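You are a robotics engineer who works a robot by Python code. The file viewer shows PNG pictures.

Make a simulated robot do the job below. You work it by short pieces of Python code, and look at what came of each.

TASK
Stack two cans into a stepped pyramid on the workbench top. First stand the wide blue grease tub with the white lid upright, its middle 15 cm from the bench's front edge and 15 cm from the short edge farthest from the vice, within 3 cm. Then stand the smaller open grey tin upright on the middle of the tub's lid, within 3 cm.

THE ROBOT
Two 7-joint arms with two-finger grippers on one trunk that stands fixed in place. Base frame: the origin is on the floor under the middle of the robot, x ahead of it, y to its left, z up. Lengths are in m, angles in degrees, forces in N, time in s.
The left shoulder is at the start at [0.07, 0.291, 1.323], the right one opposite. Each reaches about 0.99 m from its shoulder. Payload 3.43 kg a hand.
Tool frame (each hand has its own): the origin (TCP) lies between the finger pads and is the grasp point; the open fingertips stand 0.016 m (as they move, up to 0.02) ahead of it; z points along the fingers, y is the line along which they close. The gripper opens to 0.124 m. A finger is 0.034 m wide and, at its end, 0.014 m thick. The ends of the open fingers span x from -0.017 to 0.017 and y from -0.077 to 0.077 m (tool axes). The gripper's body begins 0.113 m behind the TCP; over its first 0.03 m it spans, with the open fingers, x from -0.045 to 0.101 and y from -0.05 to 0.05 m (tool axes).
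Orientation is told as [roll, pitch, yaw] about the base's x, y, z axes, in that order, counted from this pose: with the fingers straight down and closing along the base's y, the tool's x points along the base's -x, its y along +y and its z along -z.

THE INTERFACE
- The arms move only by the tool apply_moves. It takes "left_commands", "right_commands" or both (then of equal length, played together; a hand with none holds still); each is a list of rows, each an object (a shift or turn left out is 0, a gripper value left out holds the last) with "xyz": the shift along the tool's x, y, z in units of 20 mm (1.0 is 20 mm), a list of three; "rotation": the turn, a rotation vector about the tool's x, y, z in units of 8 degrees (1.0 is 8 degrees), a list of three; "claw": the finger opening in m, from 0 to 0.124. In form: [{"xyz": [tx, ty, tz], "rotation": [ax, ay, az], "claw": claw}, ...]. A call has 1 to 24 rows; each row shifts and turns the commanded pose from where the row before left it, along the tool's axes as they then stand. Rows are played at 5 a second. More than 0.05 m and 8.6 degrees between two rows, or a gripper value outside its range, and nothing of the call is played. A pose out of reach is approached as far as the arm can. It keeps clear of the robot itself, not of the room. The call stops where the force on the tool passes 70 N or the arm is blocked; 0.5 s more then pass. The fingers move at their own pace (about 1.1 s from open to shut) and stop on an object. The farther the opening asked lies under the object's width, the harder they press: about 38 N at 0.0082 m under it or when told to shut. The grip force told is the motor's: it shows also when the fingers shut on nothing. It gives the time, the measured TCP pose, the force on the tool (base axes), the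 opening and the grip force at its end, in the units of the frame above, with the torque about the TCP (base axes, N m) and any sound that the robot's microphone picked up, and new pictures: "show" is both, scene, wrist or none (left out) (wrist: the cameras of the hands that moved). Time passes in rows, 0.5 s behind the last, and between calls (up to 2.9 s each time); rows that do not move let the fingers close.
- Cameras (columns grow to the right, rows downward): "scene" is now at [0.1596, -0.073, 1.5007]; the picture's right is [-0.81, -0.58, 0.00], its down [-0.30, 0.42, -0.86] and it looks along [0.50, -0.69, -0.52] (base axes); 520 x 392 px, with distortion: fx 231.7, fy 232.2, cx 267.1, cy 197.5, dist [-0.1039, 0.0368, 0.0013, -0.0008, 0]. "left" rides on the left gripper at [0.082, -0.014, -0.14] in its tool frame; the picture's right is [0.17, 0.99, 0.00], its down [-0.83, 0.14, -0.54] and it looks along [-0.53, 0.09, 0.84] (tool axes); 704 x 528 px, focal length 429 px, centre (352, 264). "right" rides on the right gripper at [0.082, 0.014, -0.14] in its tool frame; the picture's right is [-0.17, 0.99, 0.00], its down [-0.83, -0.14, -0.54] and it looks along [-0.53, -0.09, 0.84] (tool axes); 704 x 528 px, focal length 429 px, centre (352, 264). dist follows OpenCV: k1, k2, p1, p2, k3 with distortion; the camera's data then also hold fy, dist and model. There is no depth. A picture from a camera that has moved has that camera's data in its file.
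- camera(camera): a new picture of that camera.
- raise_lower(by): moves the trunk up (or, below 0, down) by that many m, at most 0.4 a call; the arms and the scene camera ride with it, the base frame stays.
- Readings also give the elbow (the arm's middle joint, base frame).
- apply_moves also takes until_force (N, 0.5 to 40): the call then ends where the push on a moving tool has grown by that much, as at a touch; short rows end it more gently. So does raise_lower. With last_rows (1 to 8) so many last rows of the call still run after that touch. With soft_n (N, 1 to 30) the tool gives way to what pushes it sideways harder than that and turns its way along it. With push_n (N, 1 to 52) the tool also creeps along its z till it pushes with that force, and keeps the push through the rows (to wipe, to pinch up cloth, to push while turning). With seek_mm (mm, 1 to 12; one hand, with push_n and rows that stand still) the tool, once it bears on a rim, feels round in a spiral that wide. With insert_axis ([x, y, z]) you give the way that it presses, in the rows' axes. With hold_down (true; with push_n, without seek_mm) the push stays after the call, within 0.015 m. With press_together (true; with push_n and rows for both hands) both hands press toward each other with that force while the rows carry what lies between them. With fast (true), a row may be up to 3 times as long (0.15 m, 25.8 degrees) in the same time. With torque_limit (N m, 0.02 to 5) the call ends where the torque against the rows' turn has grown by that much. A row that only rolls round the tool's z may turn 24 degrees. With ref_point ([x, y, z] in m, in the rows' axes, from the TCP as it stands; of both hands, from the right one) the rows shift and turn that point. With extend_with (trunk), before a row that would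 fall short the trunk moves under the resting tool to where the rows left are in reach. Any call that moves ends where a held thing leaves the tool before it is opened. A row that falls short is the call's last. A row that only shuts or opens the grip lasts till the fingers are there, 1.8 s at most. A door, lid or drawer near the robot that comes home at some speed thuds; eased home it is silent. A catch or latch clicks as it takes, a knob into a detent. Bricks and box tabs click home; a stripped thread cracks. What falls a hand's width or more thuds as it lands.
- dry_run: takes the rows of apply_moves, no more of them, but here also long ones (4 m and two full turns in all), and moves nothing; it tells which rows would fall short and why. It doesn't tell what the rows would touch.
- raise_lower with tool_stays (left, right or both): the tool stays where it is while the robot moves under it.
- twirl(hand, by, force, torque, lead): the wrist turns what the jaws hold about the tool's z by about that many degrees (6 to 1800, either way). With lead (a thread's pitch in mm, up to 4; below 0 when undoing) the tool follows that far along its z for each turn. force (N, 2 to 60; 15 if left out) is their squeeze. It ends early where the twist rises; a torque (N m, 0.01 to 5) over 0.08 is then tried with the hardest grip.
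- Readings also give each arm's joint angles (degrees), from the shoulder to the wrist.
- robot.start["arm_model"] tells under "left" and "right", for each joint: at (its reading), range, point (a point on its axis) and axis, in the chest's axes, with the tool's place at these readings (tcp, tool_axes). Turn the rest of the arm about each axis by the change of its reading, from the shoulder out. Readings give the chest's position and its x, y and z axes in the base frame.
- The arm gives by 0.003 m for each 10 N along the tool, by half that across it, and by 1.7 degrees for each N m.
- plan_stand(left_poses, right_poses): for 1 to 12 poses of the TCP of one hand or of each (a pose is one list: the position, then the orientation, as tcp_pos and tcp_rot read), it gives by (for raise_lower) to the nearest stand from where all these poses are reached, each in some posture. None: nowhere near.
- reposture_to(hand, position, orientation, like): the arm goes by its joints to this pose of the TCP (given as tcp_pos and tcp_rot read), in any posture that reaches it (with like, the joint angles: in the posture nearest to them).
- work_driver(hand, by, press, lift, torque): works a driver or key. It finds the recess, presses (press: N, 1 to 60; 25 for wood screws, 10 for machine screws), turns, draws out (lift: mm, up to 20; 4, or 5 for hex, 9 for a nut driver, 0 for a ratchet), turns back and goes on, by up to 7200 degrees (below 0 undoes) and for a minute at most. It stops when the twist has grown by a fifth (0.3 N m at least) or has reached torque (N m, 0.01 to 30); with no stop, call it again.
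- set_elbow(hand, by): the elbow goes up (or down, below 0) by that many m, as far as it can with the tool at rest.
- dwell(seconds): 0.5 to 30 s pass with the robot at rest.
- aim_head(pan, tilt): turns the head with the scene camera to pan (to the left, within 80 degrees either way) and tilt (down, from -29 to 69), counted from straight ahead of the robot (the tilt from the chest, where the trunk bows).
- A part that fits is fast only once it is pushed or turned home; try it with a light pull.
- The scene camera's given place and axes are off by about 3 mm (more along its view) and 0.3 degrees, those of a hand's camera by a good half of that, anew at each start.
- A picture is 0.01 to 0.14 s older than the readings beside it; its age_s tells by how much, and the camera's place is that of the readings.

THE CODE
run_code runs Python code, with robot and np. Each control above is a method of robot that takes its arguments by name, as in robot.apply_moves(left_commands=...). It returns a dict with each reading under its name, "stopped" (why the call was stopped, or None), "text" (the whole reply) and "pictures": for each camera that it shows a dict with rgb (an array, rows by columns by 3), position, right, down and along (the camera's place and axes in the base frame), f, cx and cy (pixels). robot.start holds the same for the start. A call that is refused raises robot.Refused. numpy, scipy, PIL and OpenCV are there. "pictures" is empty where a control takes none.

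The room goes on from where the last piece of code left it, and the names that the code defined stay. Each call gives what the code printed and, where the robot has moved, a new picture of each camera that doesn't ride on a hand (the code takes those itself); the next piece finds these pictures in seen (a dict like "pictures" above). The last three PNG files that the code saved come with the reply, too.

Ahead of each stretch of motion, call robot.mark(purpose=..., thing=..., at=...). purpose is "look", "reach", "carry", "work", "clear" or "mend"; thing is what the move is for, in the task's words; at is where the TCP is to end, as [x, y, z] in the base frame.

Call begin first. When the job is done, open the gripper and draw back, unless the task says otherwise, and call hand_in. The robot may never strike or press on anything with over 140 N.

Request:
begin()

```text
The code runs in /workdir/runs/start0.
t: 0.0
left_tcp_pos: [0.3503, -0.0546, 1.2821]
left_tcp_rot: [0.1, -0.1, 0.0]
left_ft_force: [-0.1, 0.4, -0.9]
left_torque: [-0.01, 0.01, 0.01]
left_width: 0.1241
left_finger_force: 0.1
left_joint angles: [169.6, -2.5, -96.4, 103.4, -63.6, 50.1, -154.9]
left_elbow: [0.2937, 0.2414, 1.6323]
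right_tcp_pos: [0.4069, -0.4688, 1.2442]
right_tcp_rot: [-0.1, 0.0, 0.0]
right_ft_force: [0.4, -0.2, -0.3]
right_torque: [-0.03, -0.01, 0.0]
right_width: 0.1243
right_finger_force: 0.1
right_joint angles: [18.5, 132.0, 20.0, 119.2, -74.8, 40.6, 135.0]
right_elbow: [0.1325, -0.5698, 1.5843]
trunk travel left (down, up): [-0.477, 0.113]
chest position: [0.0517, -0.0001, 1.3316]
chest axes: [[0.9053, -0.0002, -0.4247], [0.0002, 1.0, 0.0], [0.4247, -0.0001, 0.9053]]
head pan, tilt: [-54.2, 31.2]
at 0 s; pictures: scene
```

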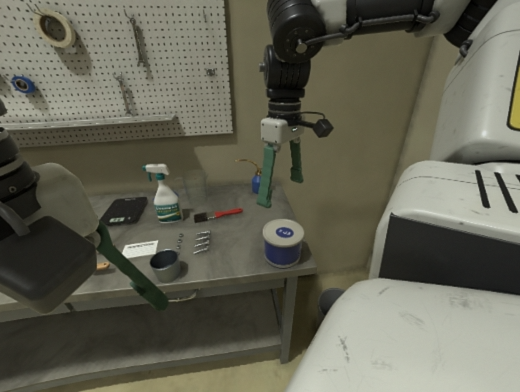

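```python
from PIL import Image
import cv2, json
print(robot.start.keys())
print(robot.start['arm_model'])
def save(p,name,scale=1):
    im=Image.fromarray(p['rgb'])
    if scale!=1: im=im.resize((int(im.width*scale),int(im.height*scale)),Image.LANCZOS)
    im.save(name)
S0=robot.start['pictures']['scene']
print({k:v for k,v in S0.items() if k!='rgb'})
save(S0,'s0.png',3)
r=robot.camera(camera='left'); L0=r['pictures']['left']; save(L0,'l0.png',1.5)
r=robot.camera(camera='right'); R0=r['pictures']['right']; save(R0,'r0.png',1.5)
print({k:v for k,v in R0.items() if k!='rgb'})
print({k:v for k,v in L0.items() if k!='rgb'})
```

```text
dict_keys(['stopped', 'text', 't', 'left_tcp_pos', 'left_tcp_rot', 'left_ft_force', 'left_torque', 'left_width', 'left_finger_force', 'left_joint angles', 'left_elbow', 'right_tcp_pos', 'right_tcp_rot', 'right_ft_force', 'right_torque', 'right_width', 'right_finger_force', 'right_joint angles', 'right_elbow', 'trunk travel left (down, up)', 'chest position', 'chest axes', 'head pan, tilt', 'pictures', 'arm_model'])
{'left': {'at': [169.55, -2.49, -96.4, 103.41, -63.58, 50.12, -154.9], 'range': [[-66.0, 170.0], [-23.0, 147.0], [-147.0, 147.0], [2.0, 144.0], [-84.0, 84.0], [-115.0, 115.0], [-172.0, 172.0]], 'point': [[0.02, 0.2161, 0.0], [0.02, 0.291, 0.0], [0.0409, 0.286, 0.1134], [0.093, 0.2424, 0.376], [0.1151, -0.0291, 0.3268], [0.1874, -0.0552, 0.3039], [0.2108, -0.0552, 0.2541]], 'axis': [[0.0, -1.0, 0.0], [-0.9834, 0.0, 0.1814], [-0.1812, 0.0435, -0.9825], [0.9782, 0.1114, -0.1755], [-0.1999, 0.2726, -0.9411], [0.3841, 0.9054, 0.1807], [-0.4246, -0.0006, 0.9054]], 'slides': [False, False, False, False, False, False, False], 'tcp': [0.2915, -0.0551, 0.0821], 'tool_axes': [[-0.9054, 0.0003, -0.4246], [0.0, 1.0, 0.0006], [0.4246, 0.0006, -0.9054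]]}, 'right': {'at': [18.48, 132.04, 20.0, 119.15, -74.77, 40.58, 135.05], 'range': [[-66.0, 170.0], [-23.0, 147.0], [-147.0, 147.0], [2.0, 144.0], [-84.0, 84.0], [-115.0, 115.0], [-172.0, 172.0]], 'point': [[0.02, -0.216, 0.0], [0.02, -0.291, 0.0], [-0.0045, -0.3767, 0.0733], [-0.0356, -0.5694, 0.2617], [0.1942, -0.4322, 0.3322], [0.2535, -0.4691, 0.2928], [0.2769, -0.469, 0.243]], 'axis': [[0.0, -1.0, 0.0], [-0.9485, 0.0, -0.3169], [-0.2122, -0.7427, 0.6351], [-0.5456, 0.6292, 0.5535], [0.2096, -0.537, 0.8171], [0.6395, 0.7074, 0.3009], [0.4254, 0.0004, -0.905]], 'slides': [False, False, False, False, False, False, False], 'tcp': [0.3578, -0.469, 0.071], 'tool_axes': [[-0.905, 0.0003, -0.4254], [0.0001, 1.0, 0.0005], [0.4254, 0.0004, -0.905]]}}
{'position': array([ 0.1596, -0.073 ,  1.5007]), 'right': array([-0.8117, -0.5841,  0.    ]), 'down': array([-0.3022,  0.42  , -0.8557]), 'along': array([ 0.4999, -0.6946, -0.5174]), 'f': 231.7, 'cx': 267.1, 'cy': 197.5, 'fy': 232.2, 'dist': array([-0.1039,  0.0368,  0.0013, -0.0008,  0.    ]), 'model': 'radial', 'age_s': 0.118}
{'position': array([ 0.3235, -0.4557,  1.3841]), 'right': array([0.1677, 0.9858, 0.0012]), 'down': array([ 0.8296, -0.1419,  0.54  ]), 'along': array([ 0.5326, -0.0896, -0.8416]), 'f': 429.4, 'cx': 352.0, 'cy': 264.0, 'age_s': 0.105}
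{'position': array([ 0.2671, -0.068 ,  1.4237]), 'right': array([-0.1652,  0.9863,  0.0021]), 'down': array([0.8307, 0.138 , 0.5395]), 'along': array([ 0.5318,  0.0909, -0.842 ]), 'f': 429.4, 'cx': 352.0, 'cy': 264.0, 'age_s': 0.122}
at 0 s; pictures: s0.png, l0.png, r0.png
```

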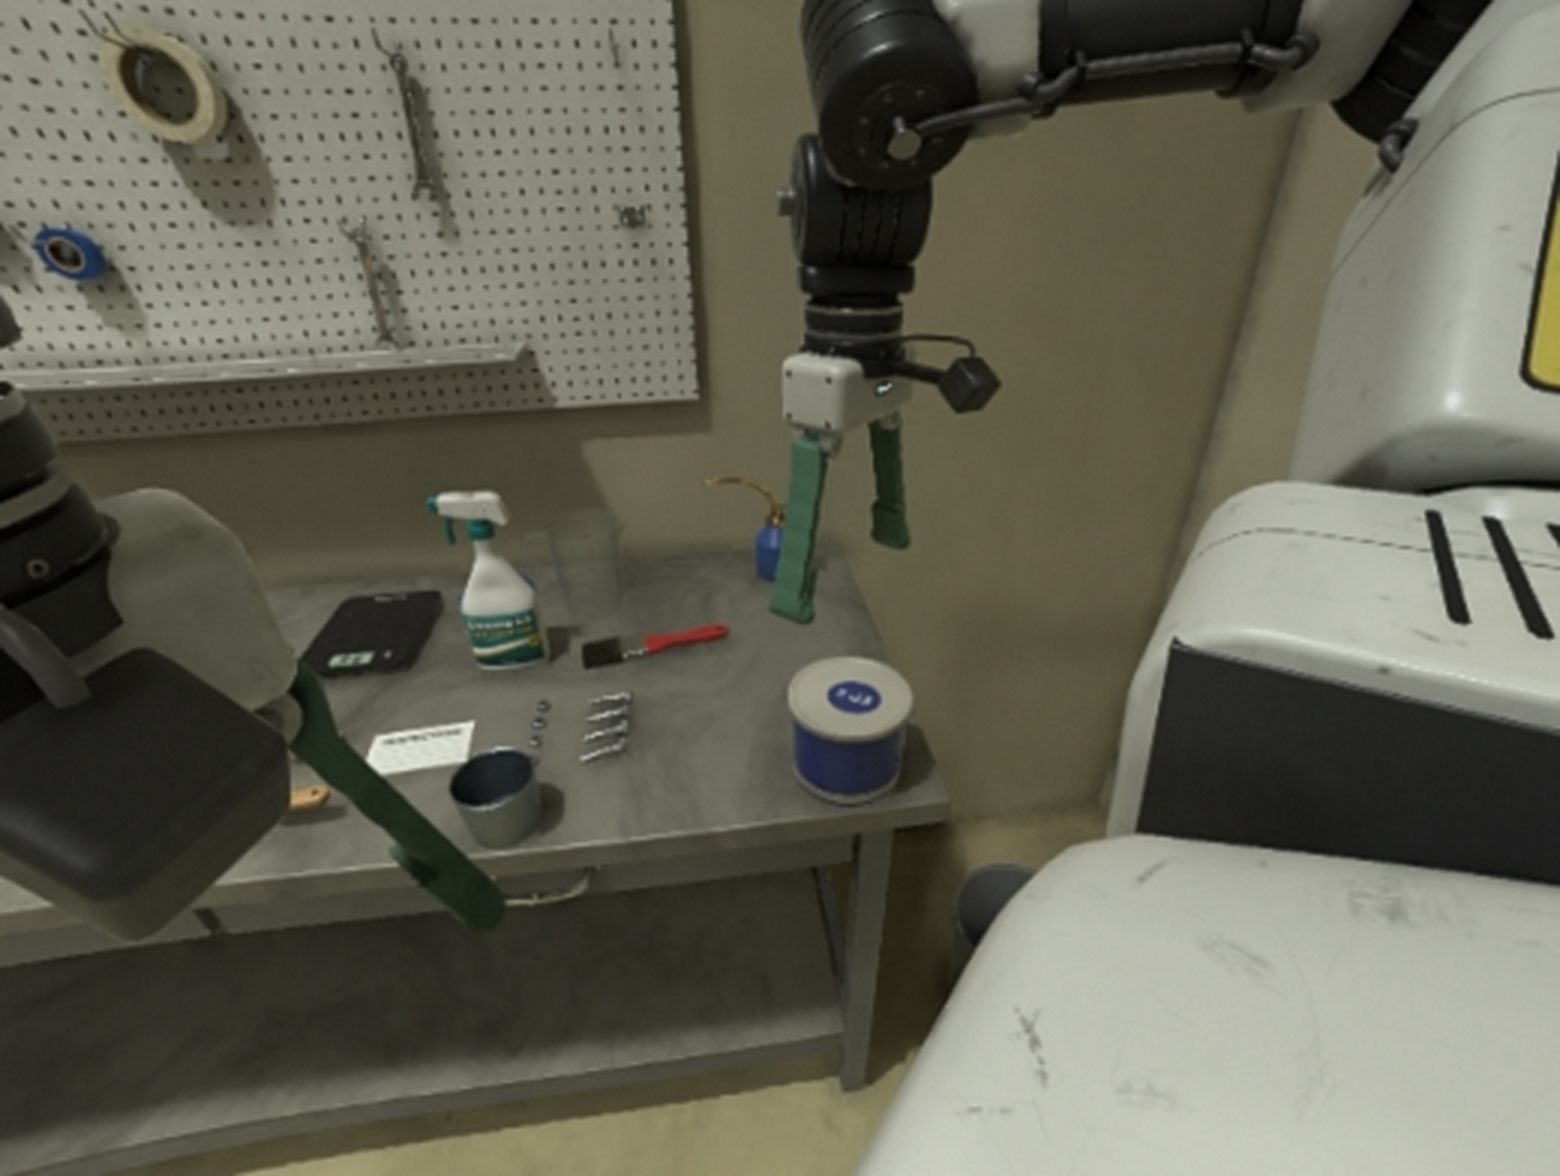

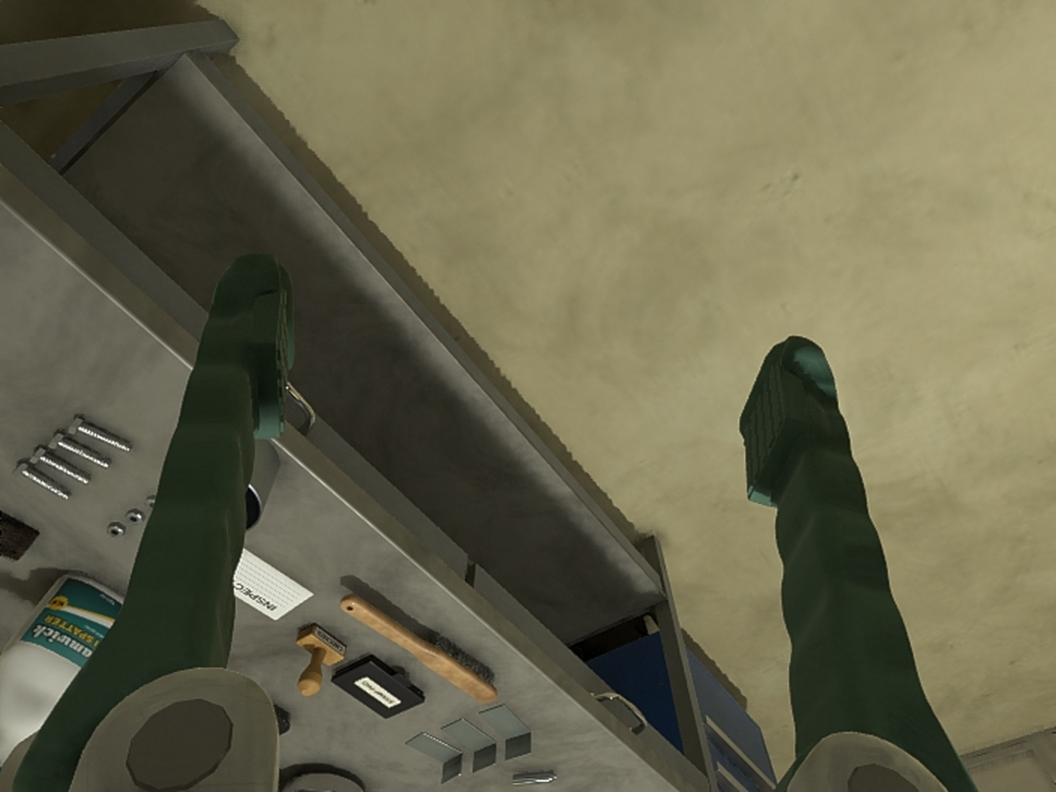

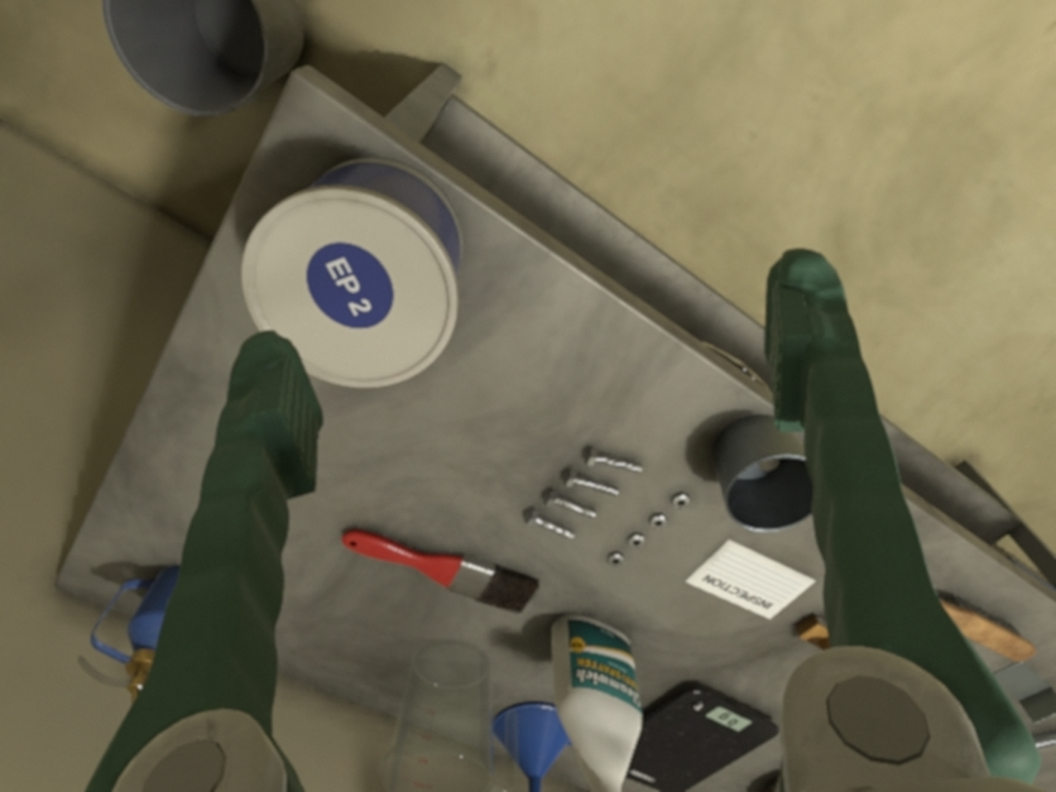

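```python
def ray(p,u,v):
    f=p['f']; fy=p.get('fy',f)
    if 'dist' in p and p['dist'] is not None:
        K=np.array([[f,0,p['cx']],[0,fy,p['cy']],[0,0,1.]])
        xy=cv2.undistortPointsIter(np.array([[[u,v]]],float),K,np.array(p['dist'],float),None,None,(cv2.TERM_CRITERIA_COUNT|cv2.TERM_CRITERIA_EPS,100,1e-9))[0,0]
    else: xy=((u-p['cx'])/f,(v-p['cy'])/fy)
    d=xy[0]*np.array(p['right'])+xy[1]*np.array(p['down'])+np.array(p['along'])
    return np.array(p['position']),d/np.linalg.norm(d)
def proj(p,P):
    P=np.atleast_2d(P)-p['position']
    x=P@p['right'];y=P@p['down'];z=P@p['along']
    x=x/z;y=y/z
    if 'dist' in p and p['dist'] is not None:
        k1,k2,p1,p2,k3=p['dist'];r2=x*x+y*y;R=1+k1*r2+k2*r2**2+k3*r2**3
        x,y=x*R+2*p1*x*y+p2*(r2+2*x*x),y*R+p1*(r2+2*y*y)+2*p2*x*y
    return np.stack([p['f']*x+p['cx'],p.get('fy',p['f'])*y+p['cy']],1)
def onz(p,u,v,z):
    o,d=ray(p,u,v);return o+d*(z-o[2])/d[2]
def tri(*obs):
    A=np.zeros((3,3));b=np.zeros(3);rs=[]
    for p,u,v in obs:
        o,d=ray(p,u,v);M=np.eye(3)-np.outer(d,d);A+=M;b+=M@o;rs.append((o,M))
    X=np.linalg.solve(A,b)
    return X,[float(np.linalg.norm(M@(X-o))) for o,M in rs]
def crop(p,box,s,name,pts=None):
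    x0,y0,x1,y1=box
    im=Image.fromarray(p['rgb']).crop(box).resize(((x1-x0)*s,(y1-y0)*s),Image.BICUBIC)
    a=np.array(im)
    if pts is not None:
        for P,c in pts:
            for u,v in proj(p,P):
                cv2.circle(a,(int(round((u+.5-x0)*s-.5)),int(round((v+.5-y0)*s-.5))),1,c,-1)
    Image.fromarray(a).save(name)
np.set_printoptions(precision=4,suppress=True)
s=lambda u,v:(S0,(u+.5)/3-.5,(v+.5)/3-.5)
rr=lambda u,v:(R0,(u+.5)/1.5-.5,(v+.5)/1.5-.5)
ll=lambda u,v:(L0,(u+.5)/1.5-.5,(v+.5)/1.5-.5)
print('lid',tri(s(853,697),rr(350,285)))
print('corner',tri(s(949,800),rr(295,70)))
print('brush tip',tri(s(722,631),rr(351,541)))
print('card',tri(s(475,722),rr(687,581)))
print('card',tri(s(381,735),rr(771,617),ll(276,619)))
print('card',tri(rr(815,581),ll(313,594)))
print('nut',tri(s(543,707),rr(616,557),ll(116,529)))
print('nut',tri(s(539,723),rr(636,539),ll(135,516)))
print('backcorner',tri(s(842,550),rr(57,583)))
crop(S0,(130,170,330,310),7,'a.png')
crop(R0,(130,20,350,280),5,'b.png')
crop(R0,(440,240,600,400),7,'c.png')
```

```text
lid (array([ 0.4636, -0.5929,  1.004 ]), [0.0006842440276546964, 0.0006842440276548037])
corner (array([ 0.3464, -0.6228,  0.8868]), [0.00010435772648874357, 0.00010435772648871373])
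brush tip (array([ 0.7796, -0.7219,  0.8957]), [1.776155888099617e-05, 1.7761558881210328e-05])
card (array([ 0.9118, -0.3741,  0.8877]), [0.0007546254749651146, 0.0007546254749652917])
card (array([ 0.9956, -0.2779,  0.8836]), [0.006102239154800387, 0.0005083310389240984, 0.005778593092011999])
card (array([ 0.9495, -0.2271,  0.8754]), [0.0003462382648134245, 0.00034623826481330807])
nut (array([ 0.8671, -0.4492,  0.8821]), [0.0030224033111237447, 0.0012932962773390382, 0.0020596218648626756])
nut (array([ 0.8435, -0.4252,  0.8819]), [0.0037025389163151553, 0.0013577751816313687, 0.002665758144072141])
backcorner (array([ 0.7819, -1.0609,  0.8951]), [0.003988445141788034, 0.003988445141787984])
at 0 s; pictures: a.png, b.png, c.png
```

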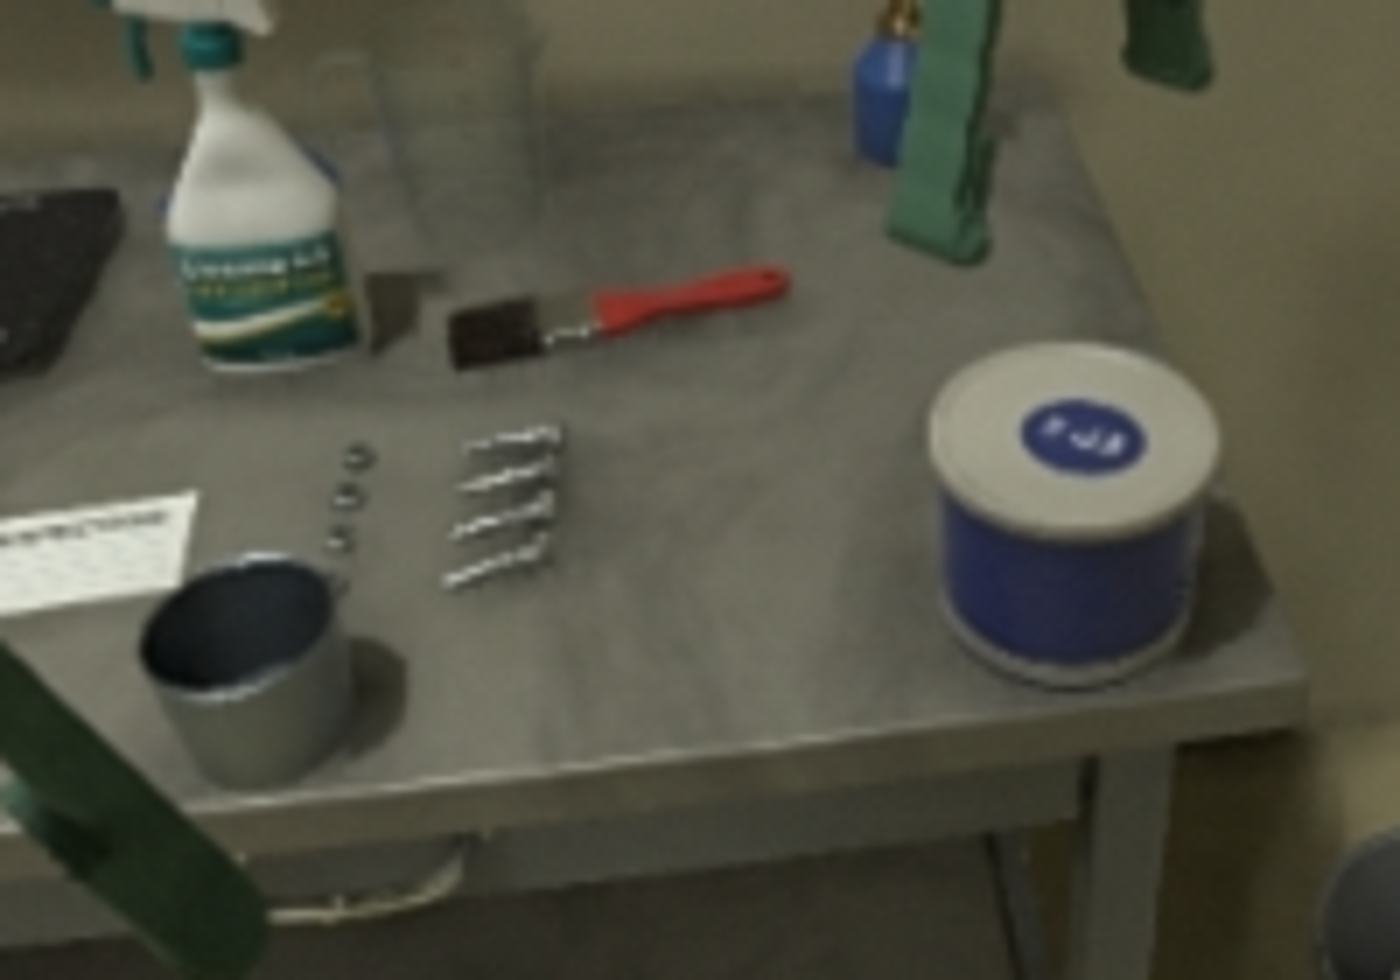

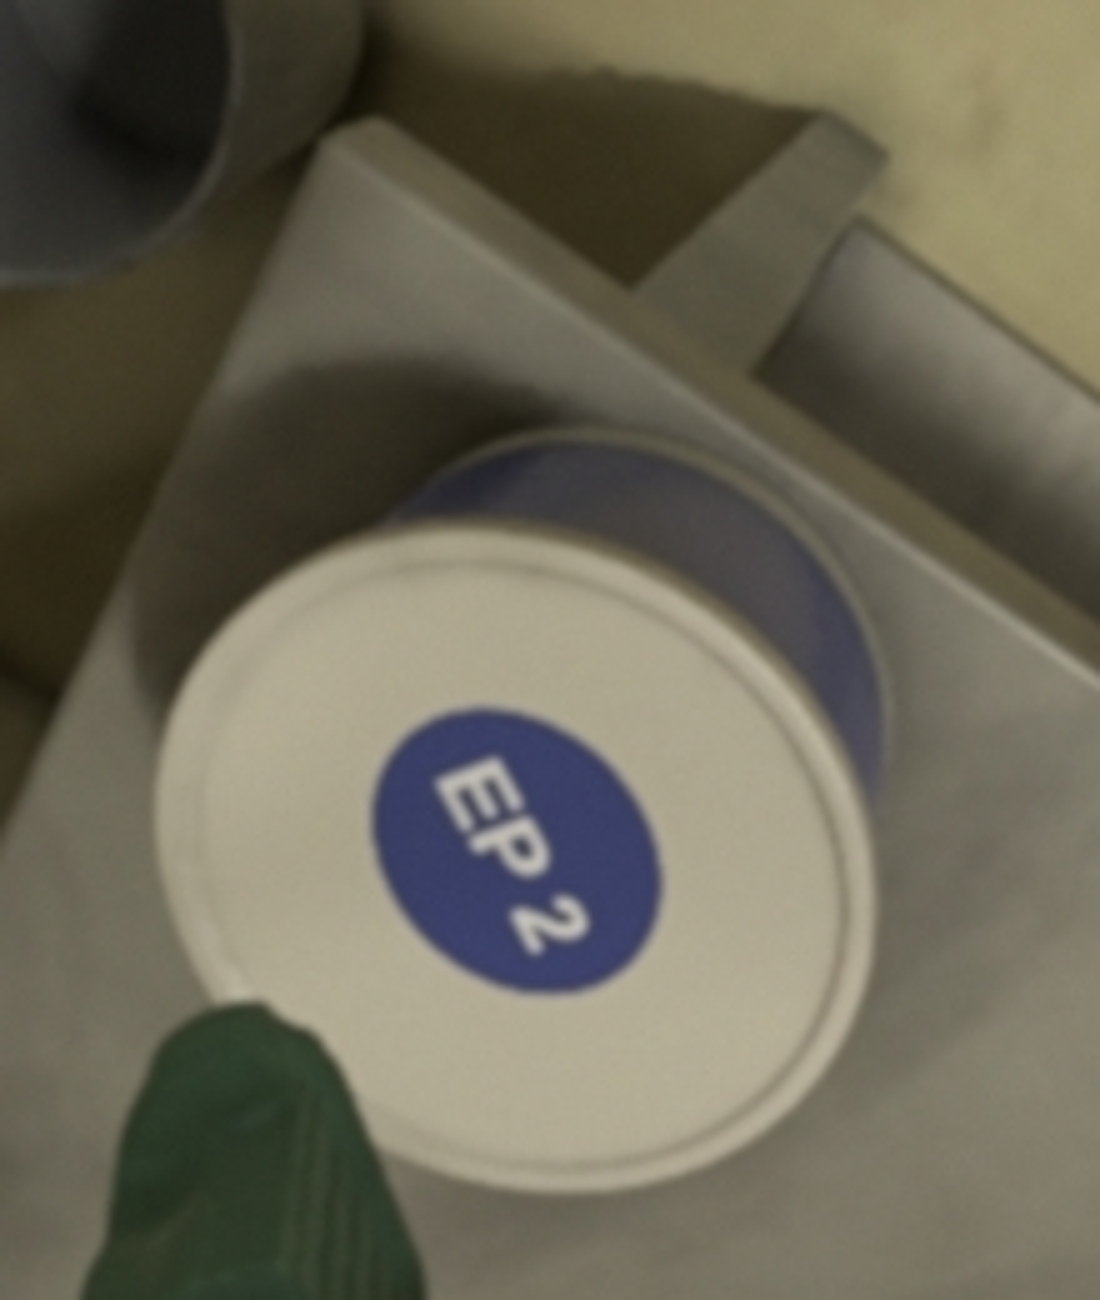

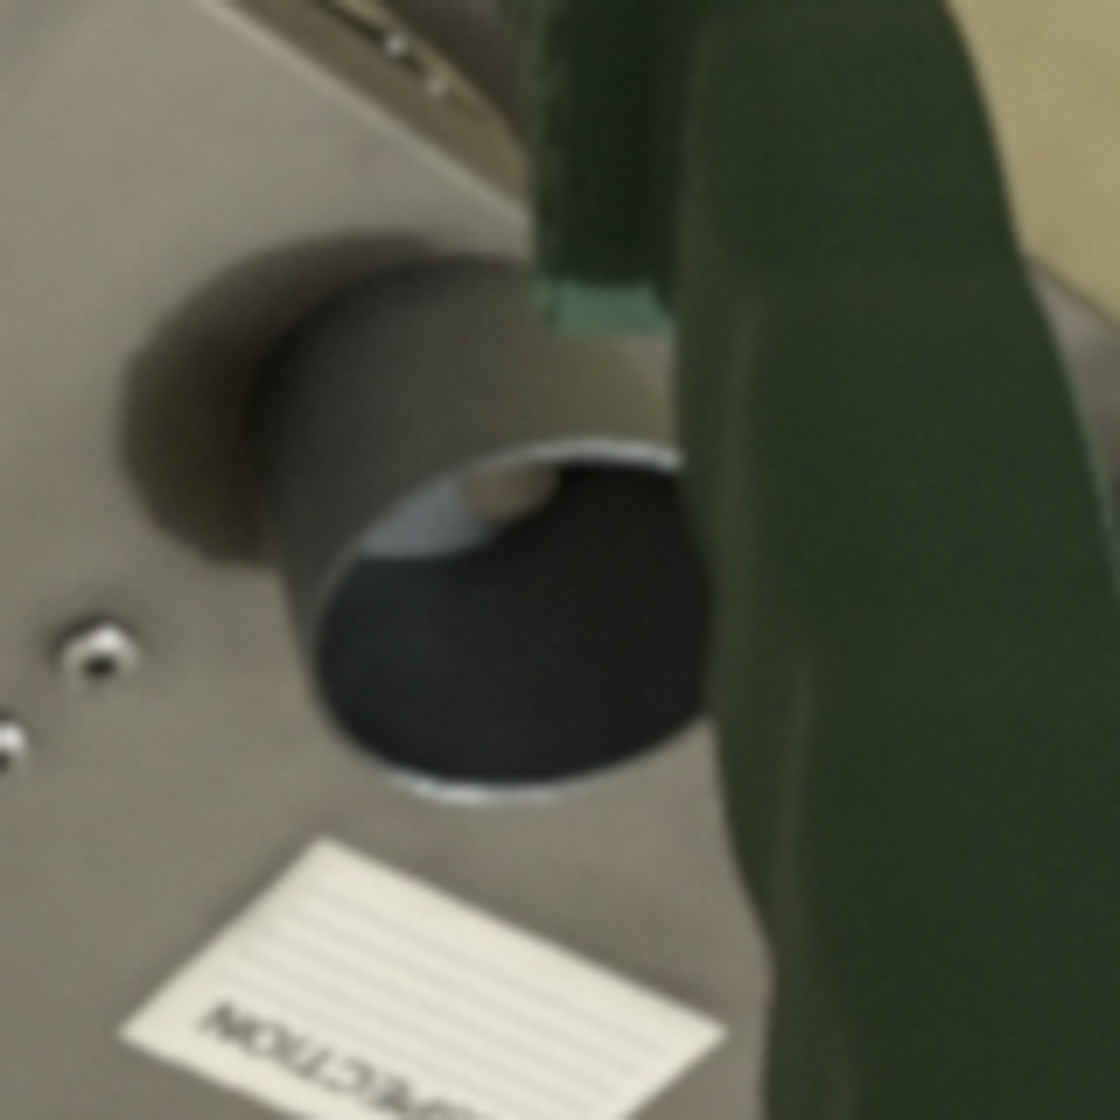

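```python
from scipy.optimize import least_squares
def cb(box,sc,pts): return [((u+.5)/sc-.5+box[0],(v+.5)/sc-.5+box[1]) for u,v in pts]
def circ(P):
    P=np.array(P)[:,:2];A=np.c_[2*P,np.ones(len(P))];x=np.linalg.lstsq(A,(P**2).sum(1),rcond=None)[0]
    r=np.sqrt(x[2]+x[0]**2+x[1]**2);return x[:2],r,np.abs(np.linalg.norm(P-x[:2],axis=1)-r).max()
lidR=cb((130,20),5,[(156,800),(190,655),(280,568),(876,900),(850,1030),(760,1135),(570,1192),(420,1170),(200,970)])
baseR=cb((130,20),5,[(440,468),(500,436),(580,423),(680,440),(780,500),(860,600),(892,720)])
for z in (0.995,1.0,1.004): print('lid',z,circ([onz(R0,*q,z) for q in lidR]))
for z in (0.88,0.885,0.89): print('base',z,circ([onz(R0,*q,z) for q in baseR]))
rimR=cb((440,240),7,[(310,650),(350,545),(450,470),(590,440),(680,455),(705,722),(600,780),(480,803),(380,778),(325,720)])
rimS=cb((130,170),7,[(140,645),(170,590),(250,555),(310,565),(337,605),(305,665),(220,700),(160,685)])
for z in (0.95,0.96,0.97,0.98): print('rim',z,circ([onz(R0,*q,z) for q in rimR]),circ([onz(S0,*q,z) for q in rimS]))
robot.mark(purpose='look',thing='the vice',at=[0.4069,-0.4688,1.2442])
r=robot.aim_head(pan=-10,tilt=15); S1=r['pictures']['scene']; save(S1,'s1.png',3); print(r['text'])
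```

```text
lid 0.995 (array([ 0.4736, -0.5984]), np.float64(0.0701375225201393), np.float64(0.0013854978826242509))
lid 1.0 (array([ 0.4717, -0.5966]), np.float64(0.06923624363913057), np.float64(0.0013676940033818946))
lid 1.004 (array([ 0.4701, -0.5951]), np.float64(0.06851522053432219), np.float64(0.001353450899988895))
base 0.88 (array([ 0.4769, -0.6023]), np.float64(0.06587463200290217), np.float64(0.000366513859131376))
base 0.885 (array([ 0.4754, -0.6009]), np.float64(0.0652212434688494), np.float64(0.0003628785302343812))
base 0.89 (array([ 0.4738, -0.5994]), np.float64(0.06456785493480512), np.float64(0.000359243201339704))
rim 0.95 (array([ 0.737 , -0.3027]), np.float64(0.04476185624262342), np.float64(0.0012626523877941123)) (array([ 0.7408, -0.3043]), np.float64(0.045573103295622676), np.float64(0.0013584009145568288))
rim 0.96 (array([ 0.7274, -0.3063]), np.float64(0.04373071465675518), np.float64(0.0012335657168056138)) (array([ 0.7302, -0.3001]), np.float64(0.044745554661234255), np.float64(0.0013337341102204817))
rim 0.97 (array([ 0.7179, -0.3098]), np.float64(0.04269957307089148), np.float64(0.0012044790458191276)) (array([ 0.7197, -0.2959]), np.float64(0.04391800602683987), np.float64(0.0013090673058840999))
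rim 0.98 (array([ 0.7084, -0.3133]), np.float64(0.04166843148502348), np.float64(0.0011753923748301365)) (array([ 0.7091, -0.2917]), np.float64(0.04309045739246641), np.float64(0.00128440050156))
t: 1.5
left_tcp_pos: [0.3503, -0.0545, 1.2821]
left_tcp_rot: [0.1, -0.1, 0.0]
left_ft_force: [-0.3, -0.4, 0.5]
left_torque: [0.02, 0.01, 0.01]
left_width: 0.1241
left_finger_force: 0.1
left_joint angles: [169.6, -2.5, -96.4, 103.4, -63.6, 50.1, -154.9]
left_elbow: [0.2937, 0.2414, 1.6323]
right_tcp_pos: [0.407, -0.4688, 1.2442]
right_tcp_rot: [-0.1, 0.0, 0.0]
right_ft_force: [-0.2, 0.0, -0.1]
right_torque: [0.01, 0.05, -0.01]
right_width: 0.1243
right_finger_force: 0.1
right_joint angles: [18.5, 132.0, 20.0, 119.2, -74.8, 40.6, 135.0]
right_elbow: [0.1325, -0.5698, 1.5843]
trunk travel left (down, up): [-0.477, 0.113]
chest position: [0.0517, -0.0001, 1.3316]
chest axes: [[0.9053, 0.0, -0.4247], [0.0, 1.0, 0.0], [0.4247, 0.0, 0.9053]]
head pan, tilt: [-10.0, 14.9]
at 2 s; pictures: scene, s1.png
```

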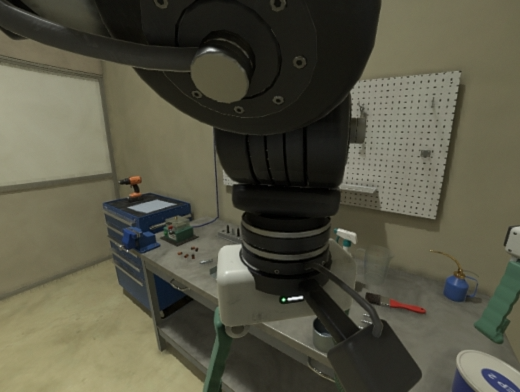

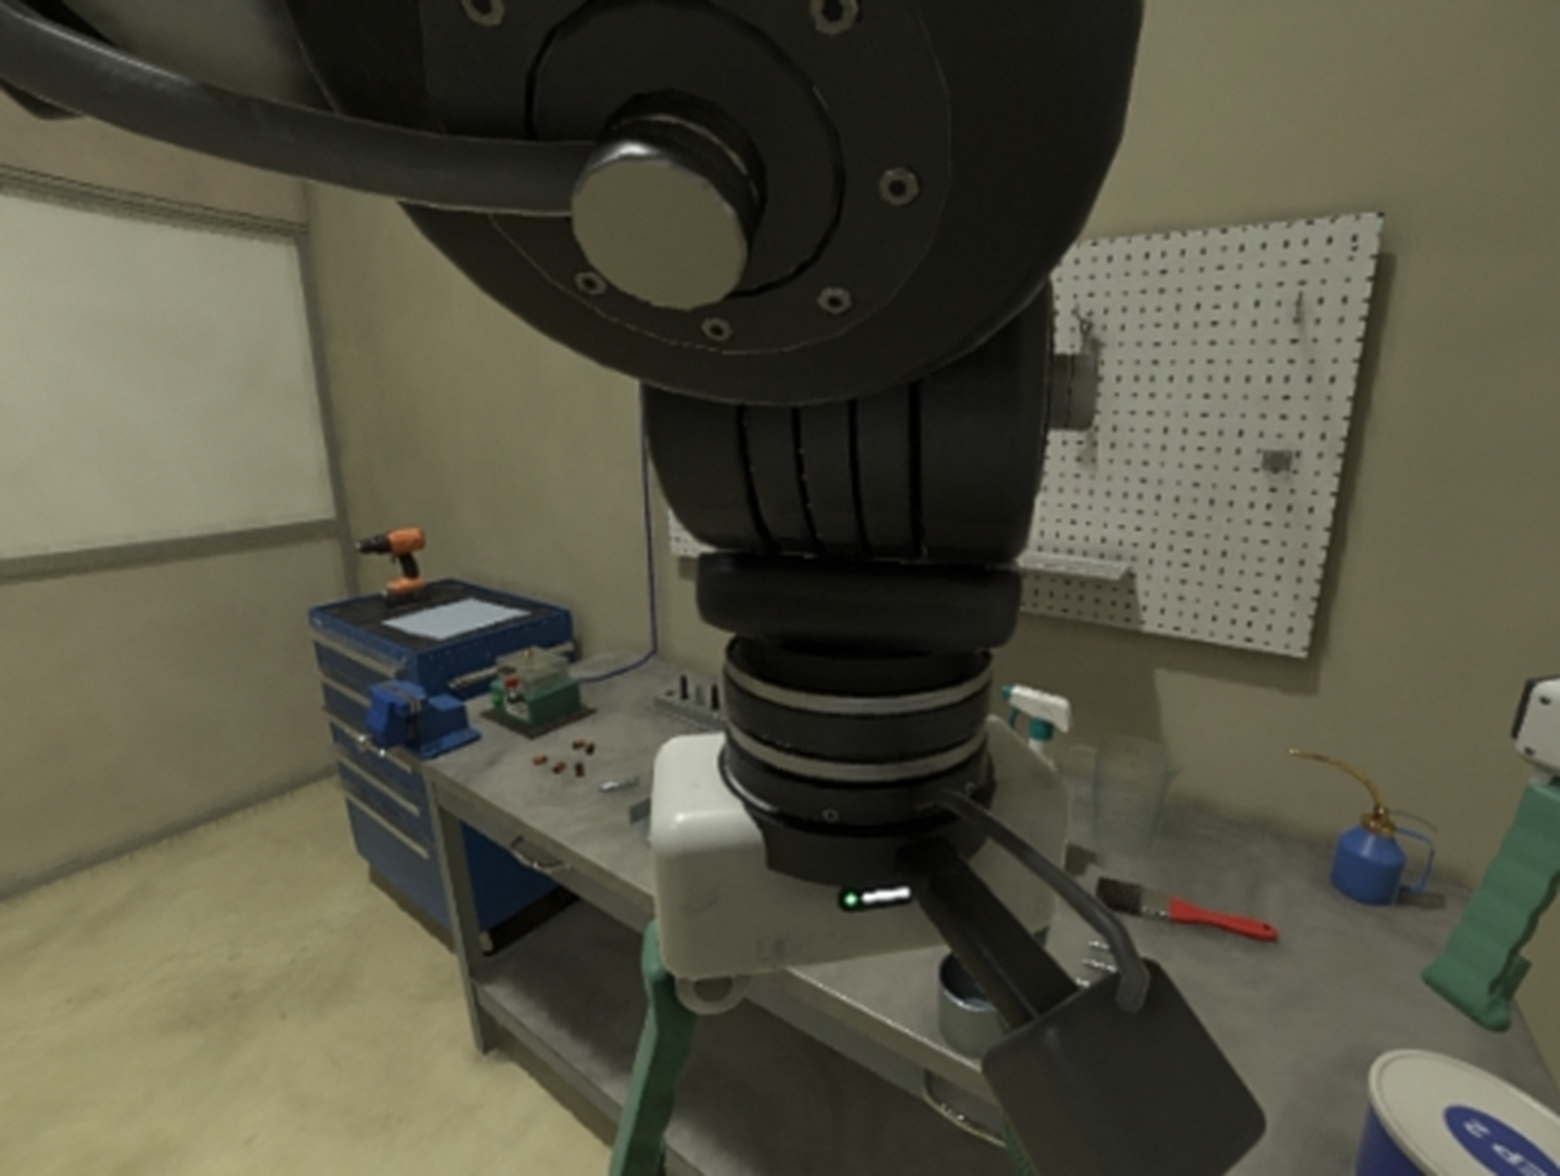

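```python
robot.mark(purpose='look',thing='the grease tub and the bench corner',at=[0.4069,-0.4688,1.2442])
r=robot.aim_head(pan=-48,tilt=36); S2=r['pictures']['scene']
def avg(cam,n=6):
    ps=[robot.camera(camera=cam)['pictures'][cam] for _ in range(n)]
    p=dict(ps[-1]); p['rgb']=np.mean([q['rgb'] for q in ps],0).round().astype(np.uint8); return p
S2=avg('scene'); R0=avg('right'); L0=avg('left')
def ortho(p,z,x0=0.25,x1=1.05,y0=-1.1,y1=-0.1,res=0.001):
    xs=np.arange(x1,x0,-res); ys=np.arange(y1,y0,-res)
    X,Y=np.meshgrid(xs,ys,indexing='ij')
    uv=proj(p,np.c_[X.ravel(),Y.ravel(),np.full(X.size,z)]).reshape(*X.shape,2).astype(np.float32)
    return cv2.remap(p['rgb'],uv[...,0],uv[...,1],cv2.INTER_CUBIC)
Image.fromarray(ortho(R0,0.882)).save('a.png')
Image.fromarray(ortho(S2,0.882)).save('b.png')
save(S2,'c.png',3)
```

```text
at 3 s; pictures: scene, a.png, b.png, c.png
```

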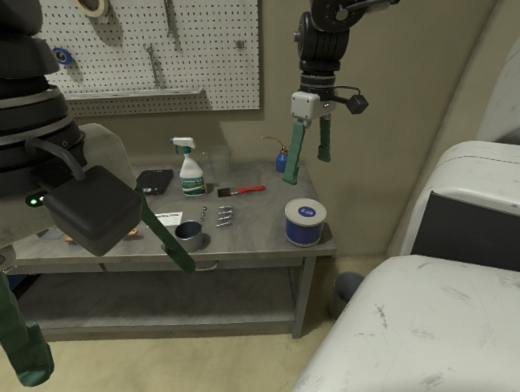

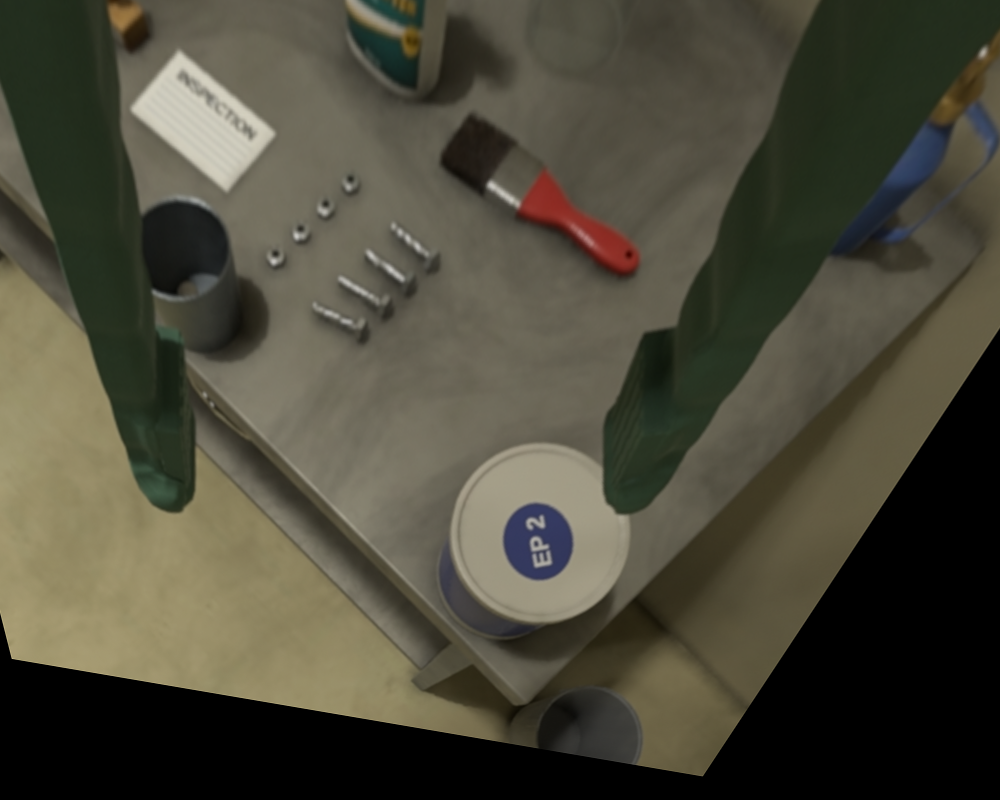

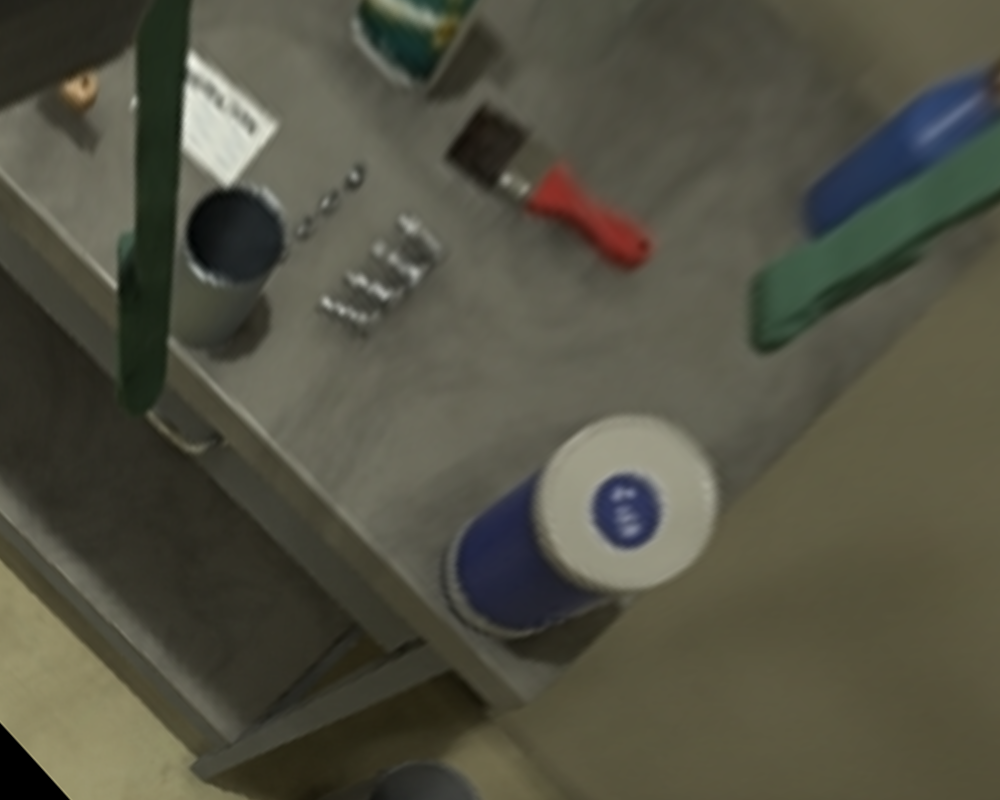

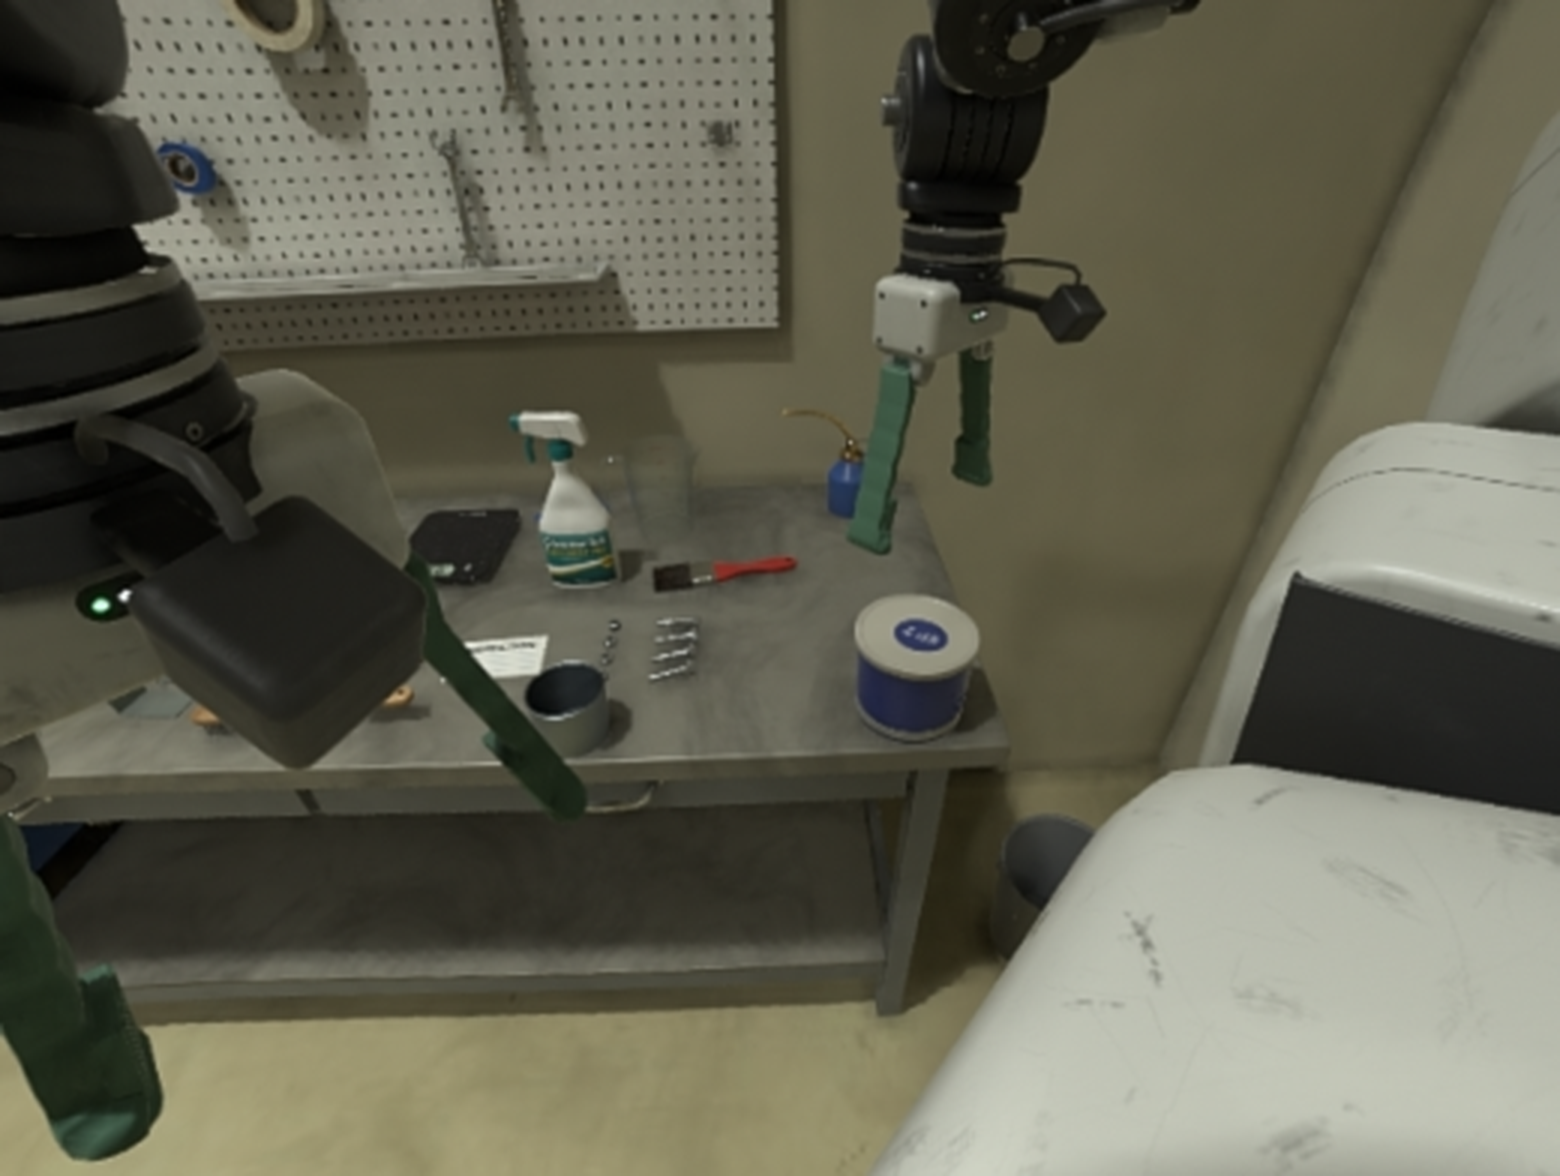

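```python
from scipy.ndimage import map_coordinates, gaussian_filter1d
def prof(p,A,d,n,z,t0,t1,offs):
    g=p['rgb'].astype(float)
    ts=np.linspace(t0,t1,40)
    out=[]
    for o in offs:
        P=np.c_[A+np.outer(ts,d)+o*n,np.full(len(ts),z)]
        uv=proj(p,P)
        out.append([map_coordinates(g[...,c],[uv[:,1],uv[:,0]],order=1).mean() for c in range(3)])
    return np.array(out)
C=np.array([0.348,-0.624]); e1=np.array([1,1])/2**.5; e2=np.array([1,-1])/2**.5
offs=np.arange(-0.02,0.02,0.0005)
Z=0.885
def edge(p,d,n,t0,t1,z,mode):
    pr=prof(p,C,d,n,z,t0,t1,offs)
    v=gaussian_filter1d(pr[:,2],1.5,order=1)
    return offs[np.argmax(v)]
for z in (0.88,0.885,0.89):
  print(z)
  for nm,p,rs in (('R',R0,[(0.01,0.05),(0.17,0.22),(0.24,0.3),(0.32,0.38),(0.4,0.44)]),('L',L0,[(0.2,0.24),(0.24,0.3),(0.32,0.38),(0.6,0.7),(0.8,0.9),(1.0,1.1)]),('S',S2,[(0.01,0.05),(0.17,0.22),(0.24,0.3),(0.32,0.38),(0.4,0.44)]),('S0',S0,[(0.01,0.05),(0.17,0.22),(0.24,0.3),(0.32,0.38),(0.4,0.44)])):
    print(' front',nm,[round(edge(p,e1,e2,a,b,z,0),4) for a,b in rs])
  for nm,p in (('R',R0),('S',S2)):
    print(' side',nm,[round(edge(p,e2,e1,a,b,z,0),4) for a,b in [(0.01,0.05),(0.16,0.2),(0.3,0.36),(0.4,0.5)]])
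```

```text
0.88
 front R [np.float64(-0.009), np.float64(0.0015), np.float64(0.002), np.float64(0.002), np.float64(0.002)]
 front L [np.float64(-0.003), np.float64(-0.0025), np.float64(-0.0025), np.float64(-0.002), np.float64(-0.002), np.float64(-0.002)]
 front S [np.float64(0.0025), np.float64(0.0035), np.float64(0.0035), np.float64(0.0045), np.float64(0.003)]
 front S0 [np.float64(0.0025), np.float64(0.0035), np.float64(0.003), np.float64(0.003), np.float64(0.0035)]
 side R [np.float64(-0.003), np.float64(-0.0035), np.float64(-0.0035), np.float64(-0.004)]
 side S [np.float64(-0.005), np.float64(-0.014), np.float64(-0.0005), np.float64(0.001)]
0.885
 front R [np.float64(-0.0105), np.float64(0.0005), np.float64(0.0005), np.float64(0.0005), np.float64(0.0005)]
 front L [np.float64(-0.007), np.float64(-0.007), np.float64(-0.0065), np.float64(-0.006), np.float64(-0.006), np.float64(-0.006)]
 front S [np.float64(-0.0015), np.float64(-0.001), np.float64(-0.001), np.float64(0.0), np.float64(-0.001)]
 front S0 [np.float64(-0.002), np.float64(-0.0005), np.float64(-0.0015), np.float64(-0.001), np.float64(-0.001)]
 side R [np.float64(-0.002), np.float64(-0.0025), np.float64(-0.0025), np.float64(-0.003)]
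 side S [np.float64(-0.003), np.float64(-0.0135), np.float64(0.0015), np.float64(0.0035)]
0.89
 front R [np.float64(-0.0115), np.float64(-0.001), np.float64(-0.001), np.float64(-0.001), np.float64(-0.0005)]
 front L [np.float64(-0.011), np.float64(-0.011), np.float64(-0.0105), np.float64(-0.01), np.float64(-0.0105), np.float64(-0.01)]
 front S [np.float64(-0.006), np.float64(-0.0055), np.float64(-0.0055), np.float64(-0.0045), np.float64(-0.0055)]
 front S0 [np.float64(-0.006), np.float64(-0.005), np.float64(-0.0055), np.float64(-0.0055), np.float64(-0.005)]
 side R [np.float64(-0.001), np.float64(-0.0015), np.float64(-0.0015), np.float64(-0.0025)]
 side S [np.float64(-0.001), np.float64(-0.0125), np.float64(0.0035), np.float64(0.0055)]
at 3 s; pictures: none, as the robot has not moved
```

```python
from scipy.spatial.transform import Rotation as Rot, Slerp
Z=0.88
corner=C-0.003*e1+0.0015*e2; target=corner+0.15*(e1+e2)
tub=np.array([0.477,-0.603]); tin=np.array([0.738,-0.303])
u=(target-tub); L=np.linalg.norm(u); u/=L; yaw=np.degrees(np.arctan2(u[1],u[0]))
print(corner,target,L,yaw)
RB=np.diag([-1.,1,-1])
def RM(rpy): return Rot.from_euler('xyz',rpy,degrees=True).as_matrix()@RB
cur=dict(p=np.array(robot.start['right_tcp_pos']),R=RM(robot.start['right_tcp_rot']),w=0.124)
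def bez(pts,t):
    pts=[np.array(p,float) for p in pts]
    while len(pts)>1: pts=[a*(1-t)+b*t for a,b in zip(pts[:-1],pts[1:])]
    return pts[0]
def path(st,ctrl,rpy,n,w=None,rot_span=(0,1),w_span=(0,1)):
    pts=[st['p']]+list(ctrl)
    tt=np.linspace(0,1,400);PP=np.array([bez(pts,t) for t in tt]);sl=np.r_[0,np.cumsum(np.linalg.norm(np.diff(PP,axis=0),axis=1))];sl/=max(sl[-1],1e-9)
    R1=st['R'] if rpy is None else RM(rpy)
    sp=Slerp([0,1],Rot.from_matrix([st['R'],R1]));out=[]
    for i in range(1,n+1):
        a=i/n;a=a*a*(3-2*a)
        p=bez(pts,np.interp(a,sl,tt))
        b=np.clip((a-rot_span[0])/(rot_span[1]-rot_span[0]),0,1)
        c=np.clip((a-w_span[0])/(w_span[1]-w_span[0]),0,1)
        out.append(dict(p=p,R=sp(b).as_matrix(),w=st['w'] if w is None else st['w']+(w-st['w'])*c))
    return out
def rows(st,ps):
    o=[];a=st
    for b in ps:
        d=dict(xyz=(a['R'].T@(b['p']-a['p'])/0.02).tolist(),rotation=(Rot.from_matrix(a['R'].T@b['R']).as_rotvec(degrees=True)/8).tolist())
        if abs(b['w']-a['w'])>1e-9: d['claw']=float(b['w'])
        o.append(d);a=b
    return o
P3=lambda xy,z:np.array([xy[0],xy[1],z])
rp=[0,-30,yaw]
A=path(cur,[P3(tub-u*0.135,1.08),P3(tub-u*0.135,0.95),P3(tub-u*0.105,0.925)],rp,14,w=0.07,rot_span=(0,.85),w_span=(0,.7))
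print(robot.dry_run(right_commands=rows(cur,A))['text'])
key=[A[3],A[6],A[9],A[-1],dict(p=P3(target-u*0.078,0.925),R=RM(rp),w=.07),dict(p=P3(target-u*0.12,0.95),R=RM(rp),w=.07),dict(p=P3((0.47,-0.5),1.05),R=RM(rp),w=.07),
 dict(p=P3(tin-[0.04,0],1.02),R=RM([0,-25,0]),w=.124),dict(p=P3(tin,0.925),R=RM([0,-25,0]),w=.124),dict(p=P3(tin,1.07),R=RM([0,-25,0]),w=.124),dict(p=P3(target,1.08),R=RM([0,-25,-15]),w=.124),dict(p=P3(target,1.03),R=RM([0,-25,-15]),w=.124),dict(p=P3(target-[0.07,-0.02],1.18),R=RM([0,-25,-15]),w=.124)]
print(robot.dry_run(right_commands=rows(cur,key))['text'])
```

```text
[ 0.3469 -0.6272] [ 0.5591 -0.6272] 0.08555979571109712 -16.417384642122972
every row is in reach
right hand would fall short: row 13 (row 13: joint 1, 5 at its end (1 is at the shoulder); short by 0.049 m and 0.0 degrees; another posture of the arm reaches the last pose; with extend_with the robot looks for a place from which the rows are in reach)
at 3 s; pictures: scene
```

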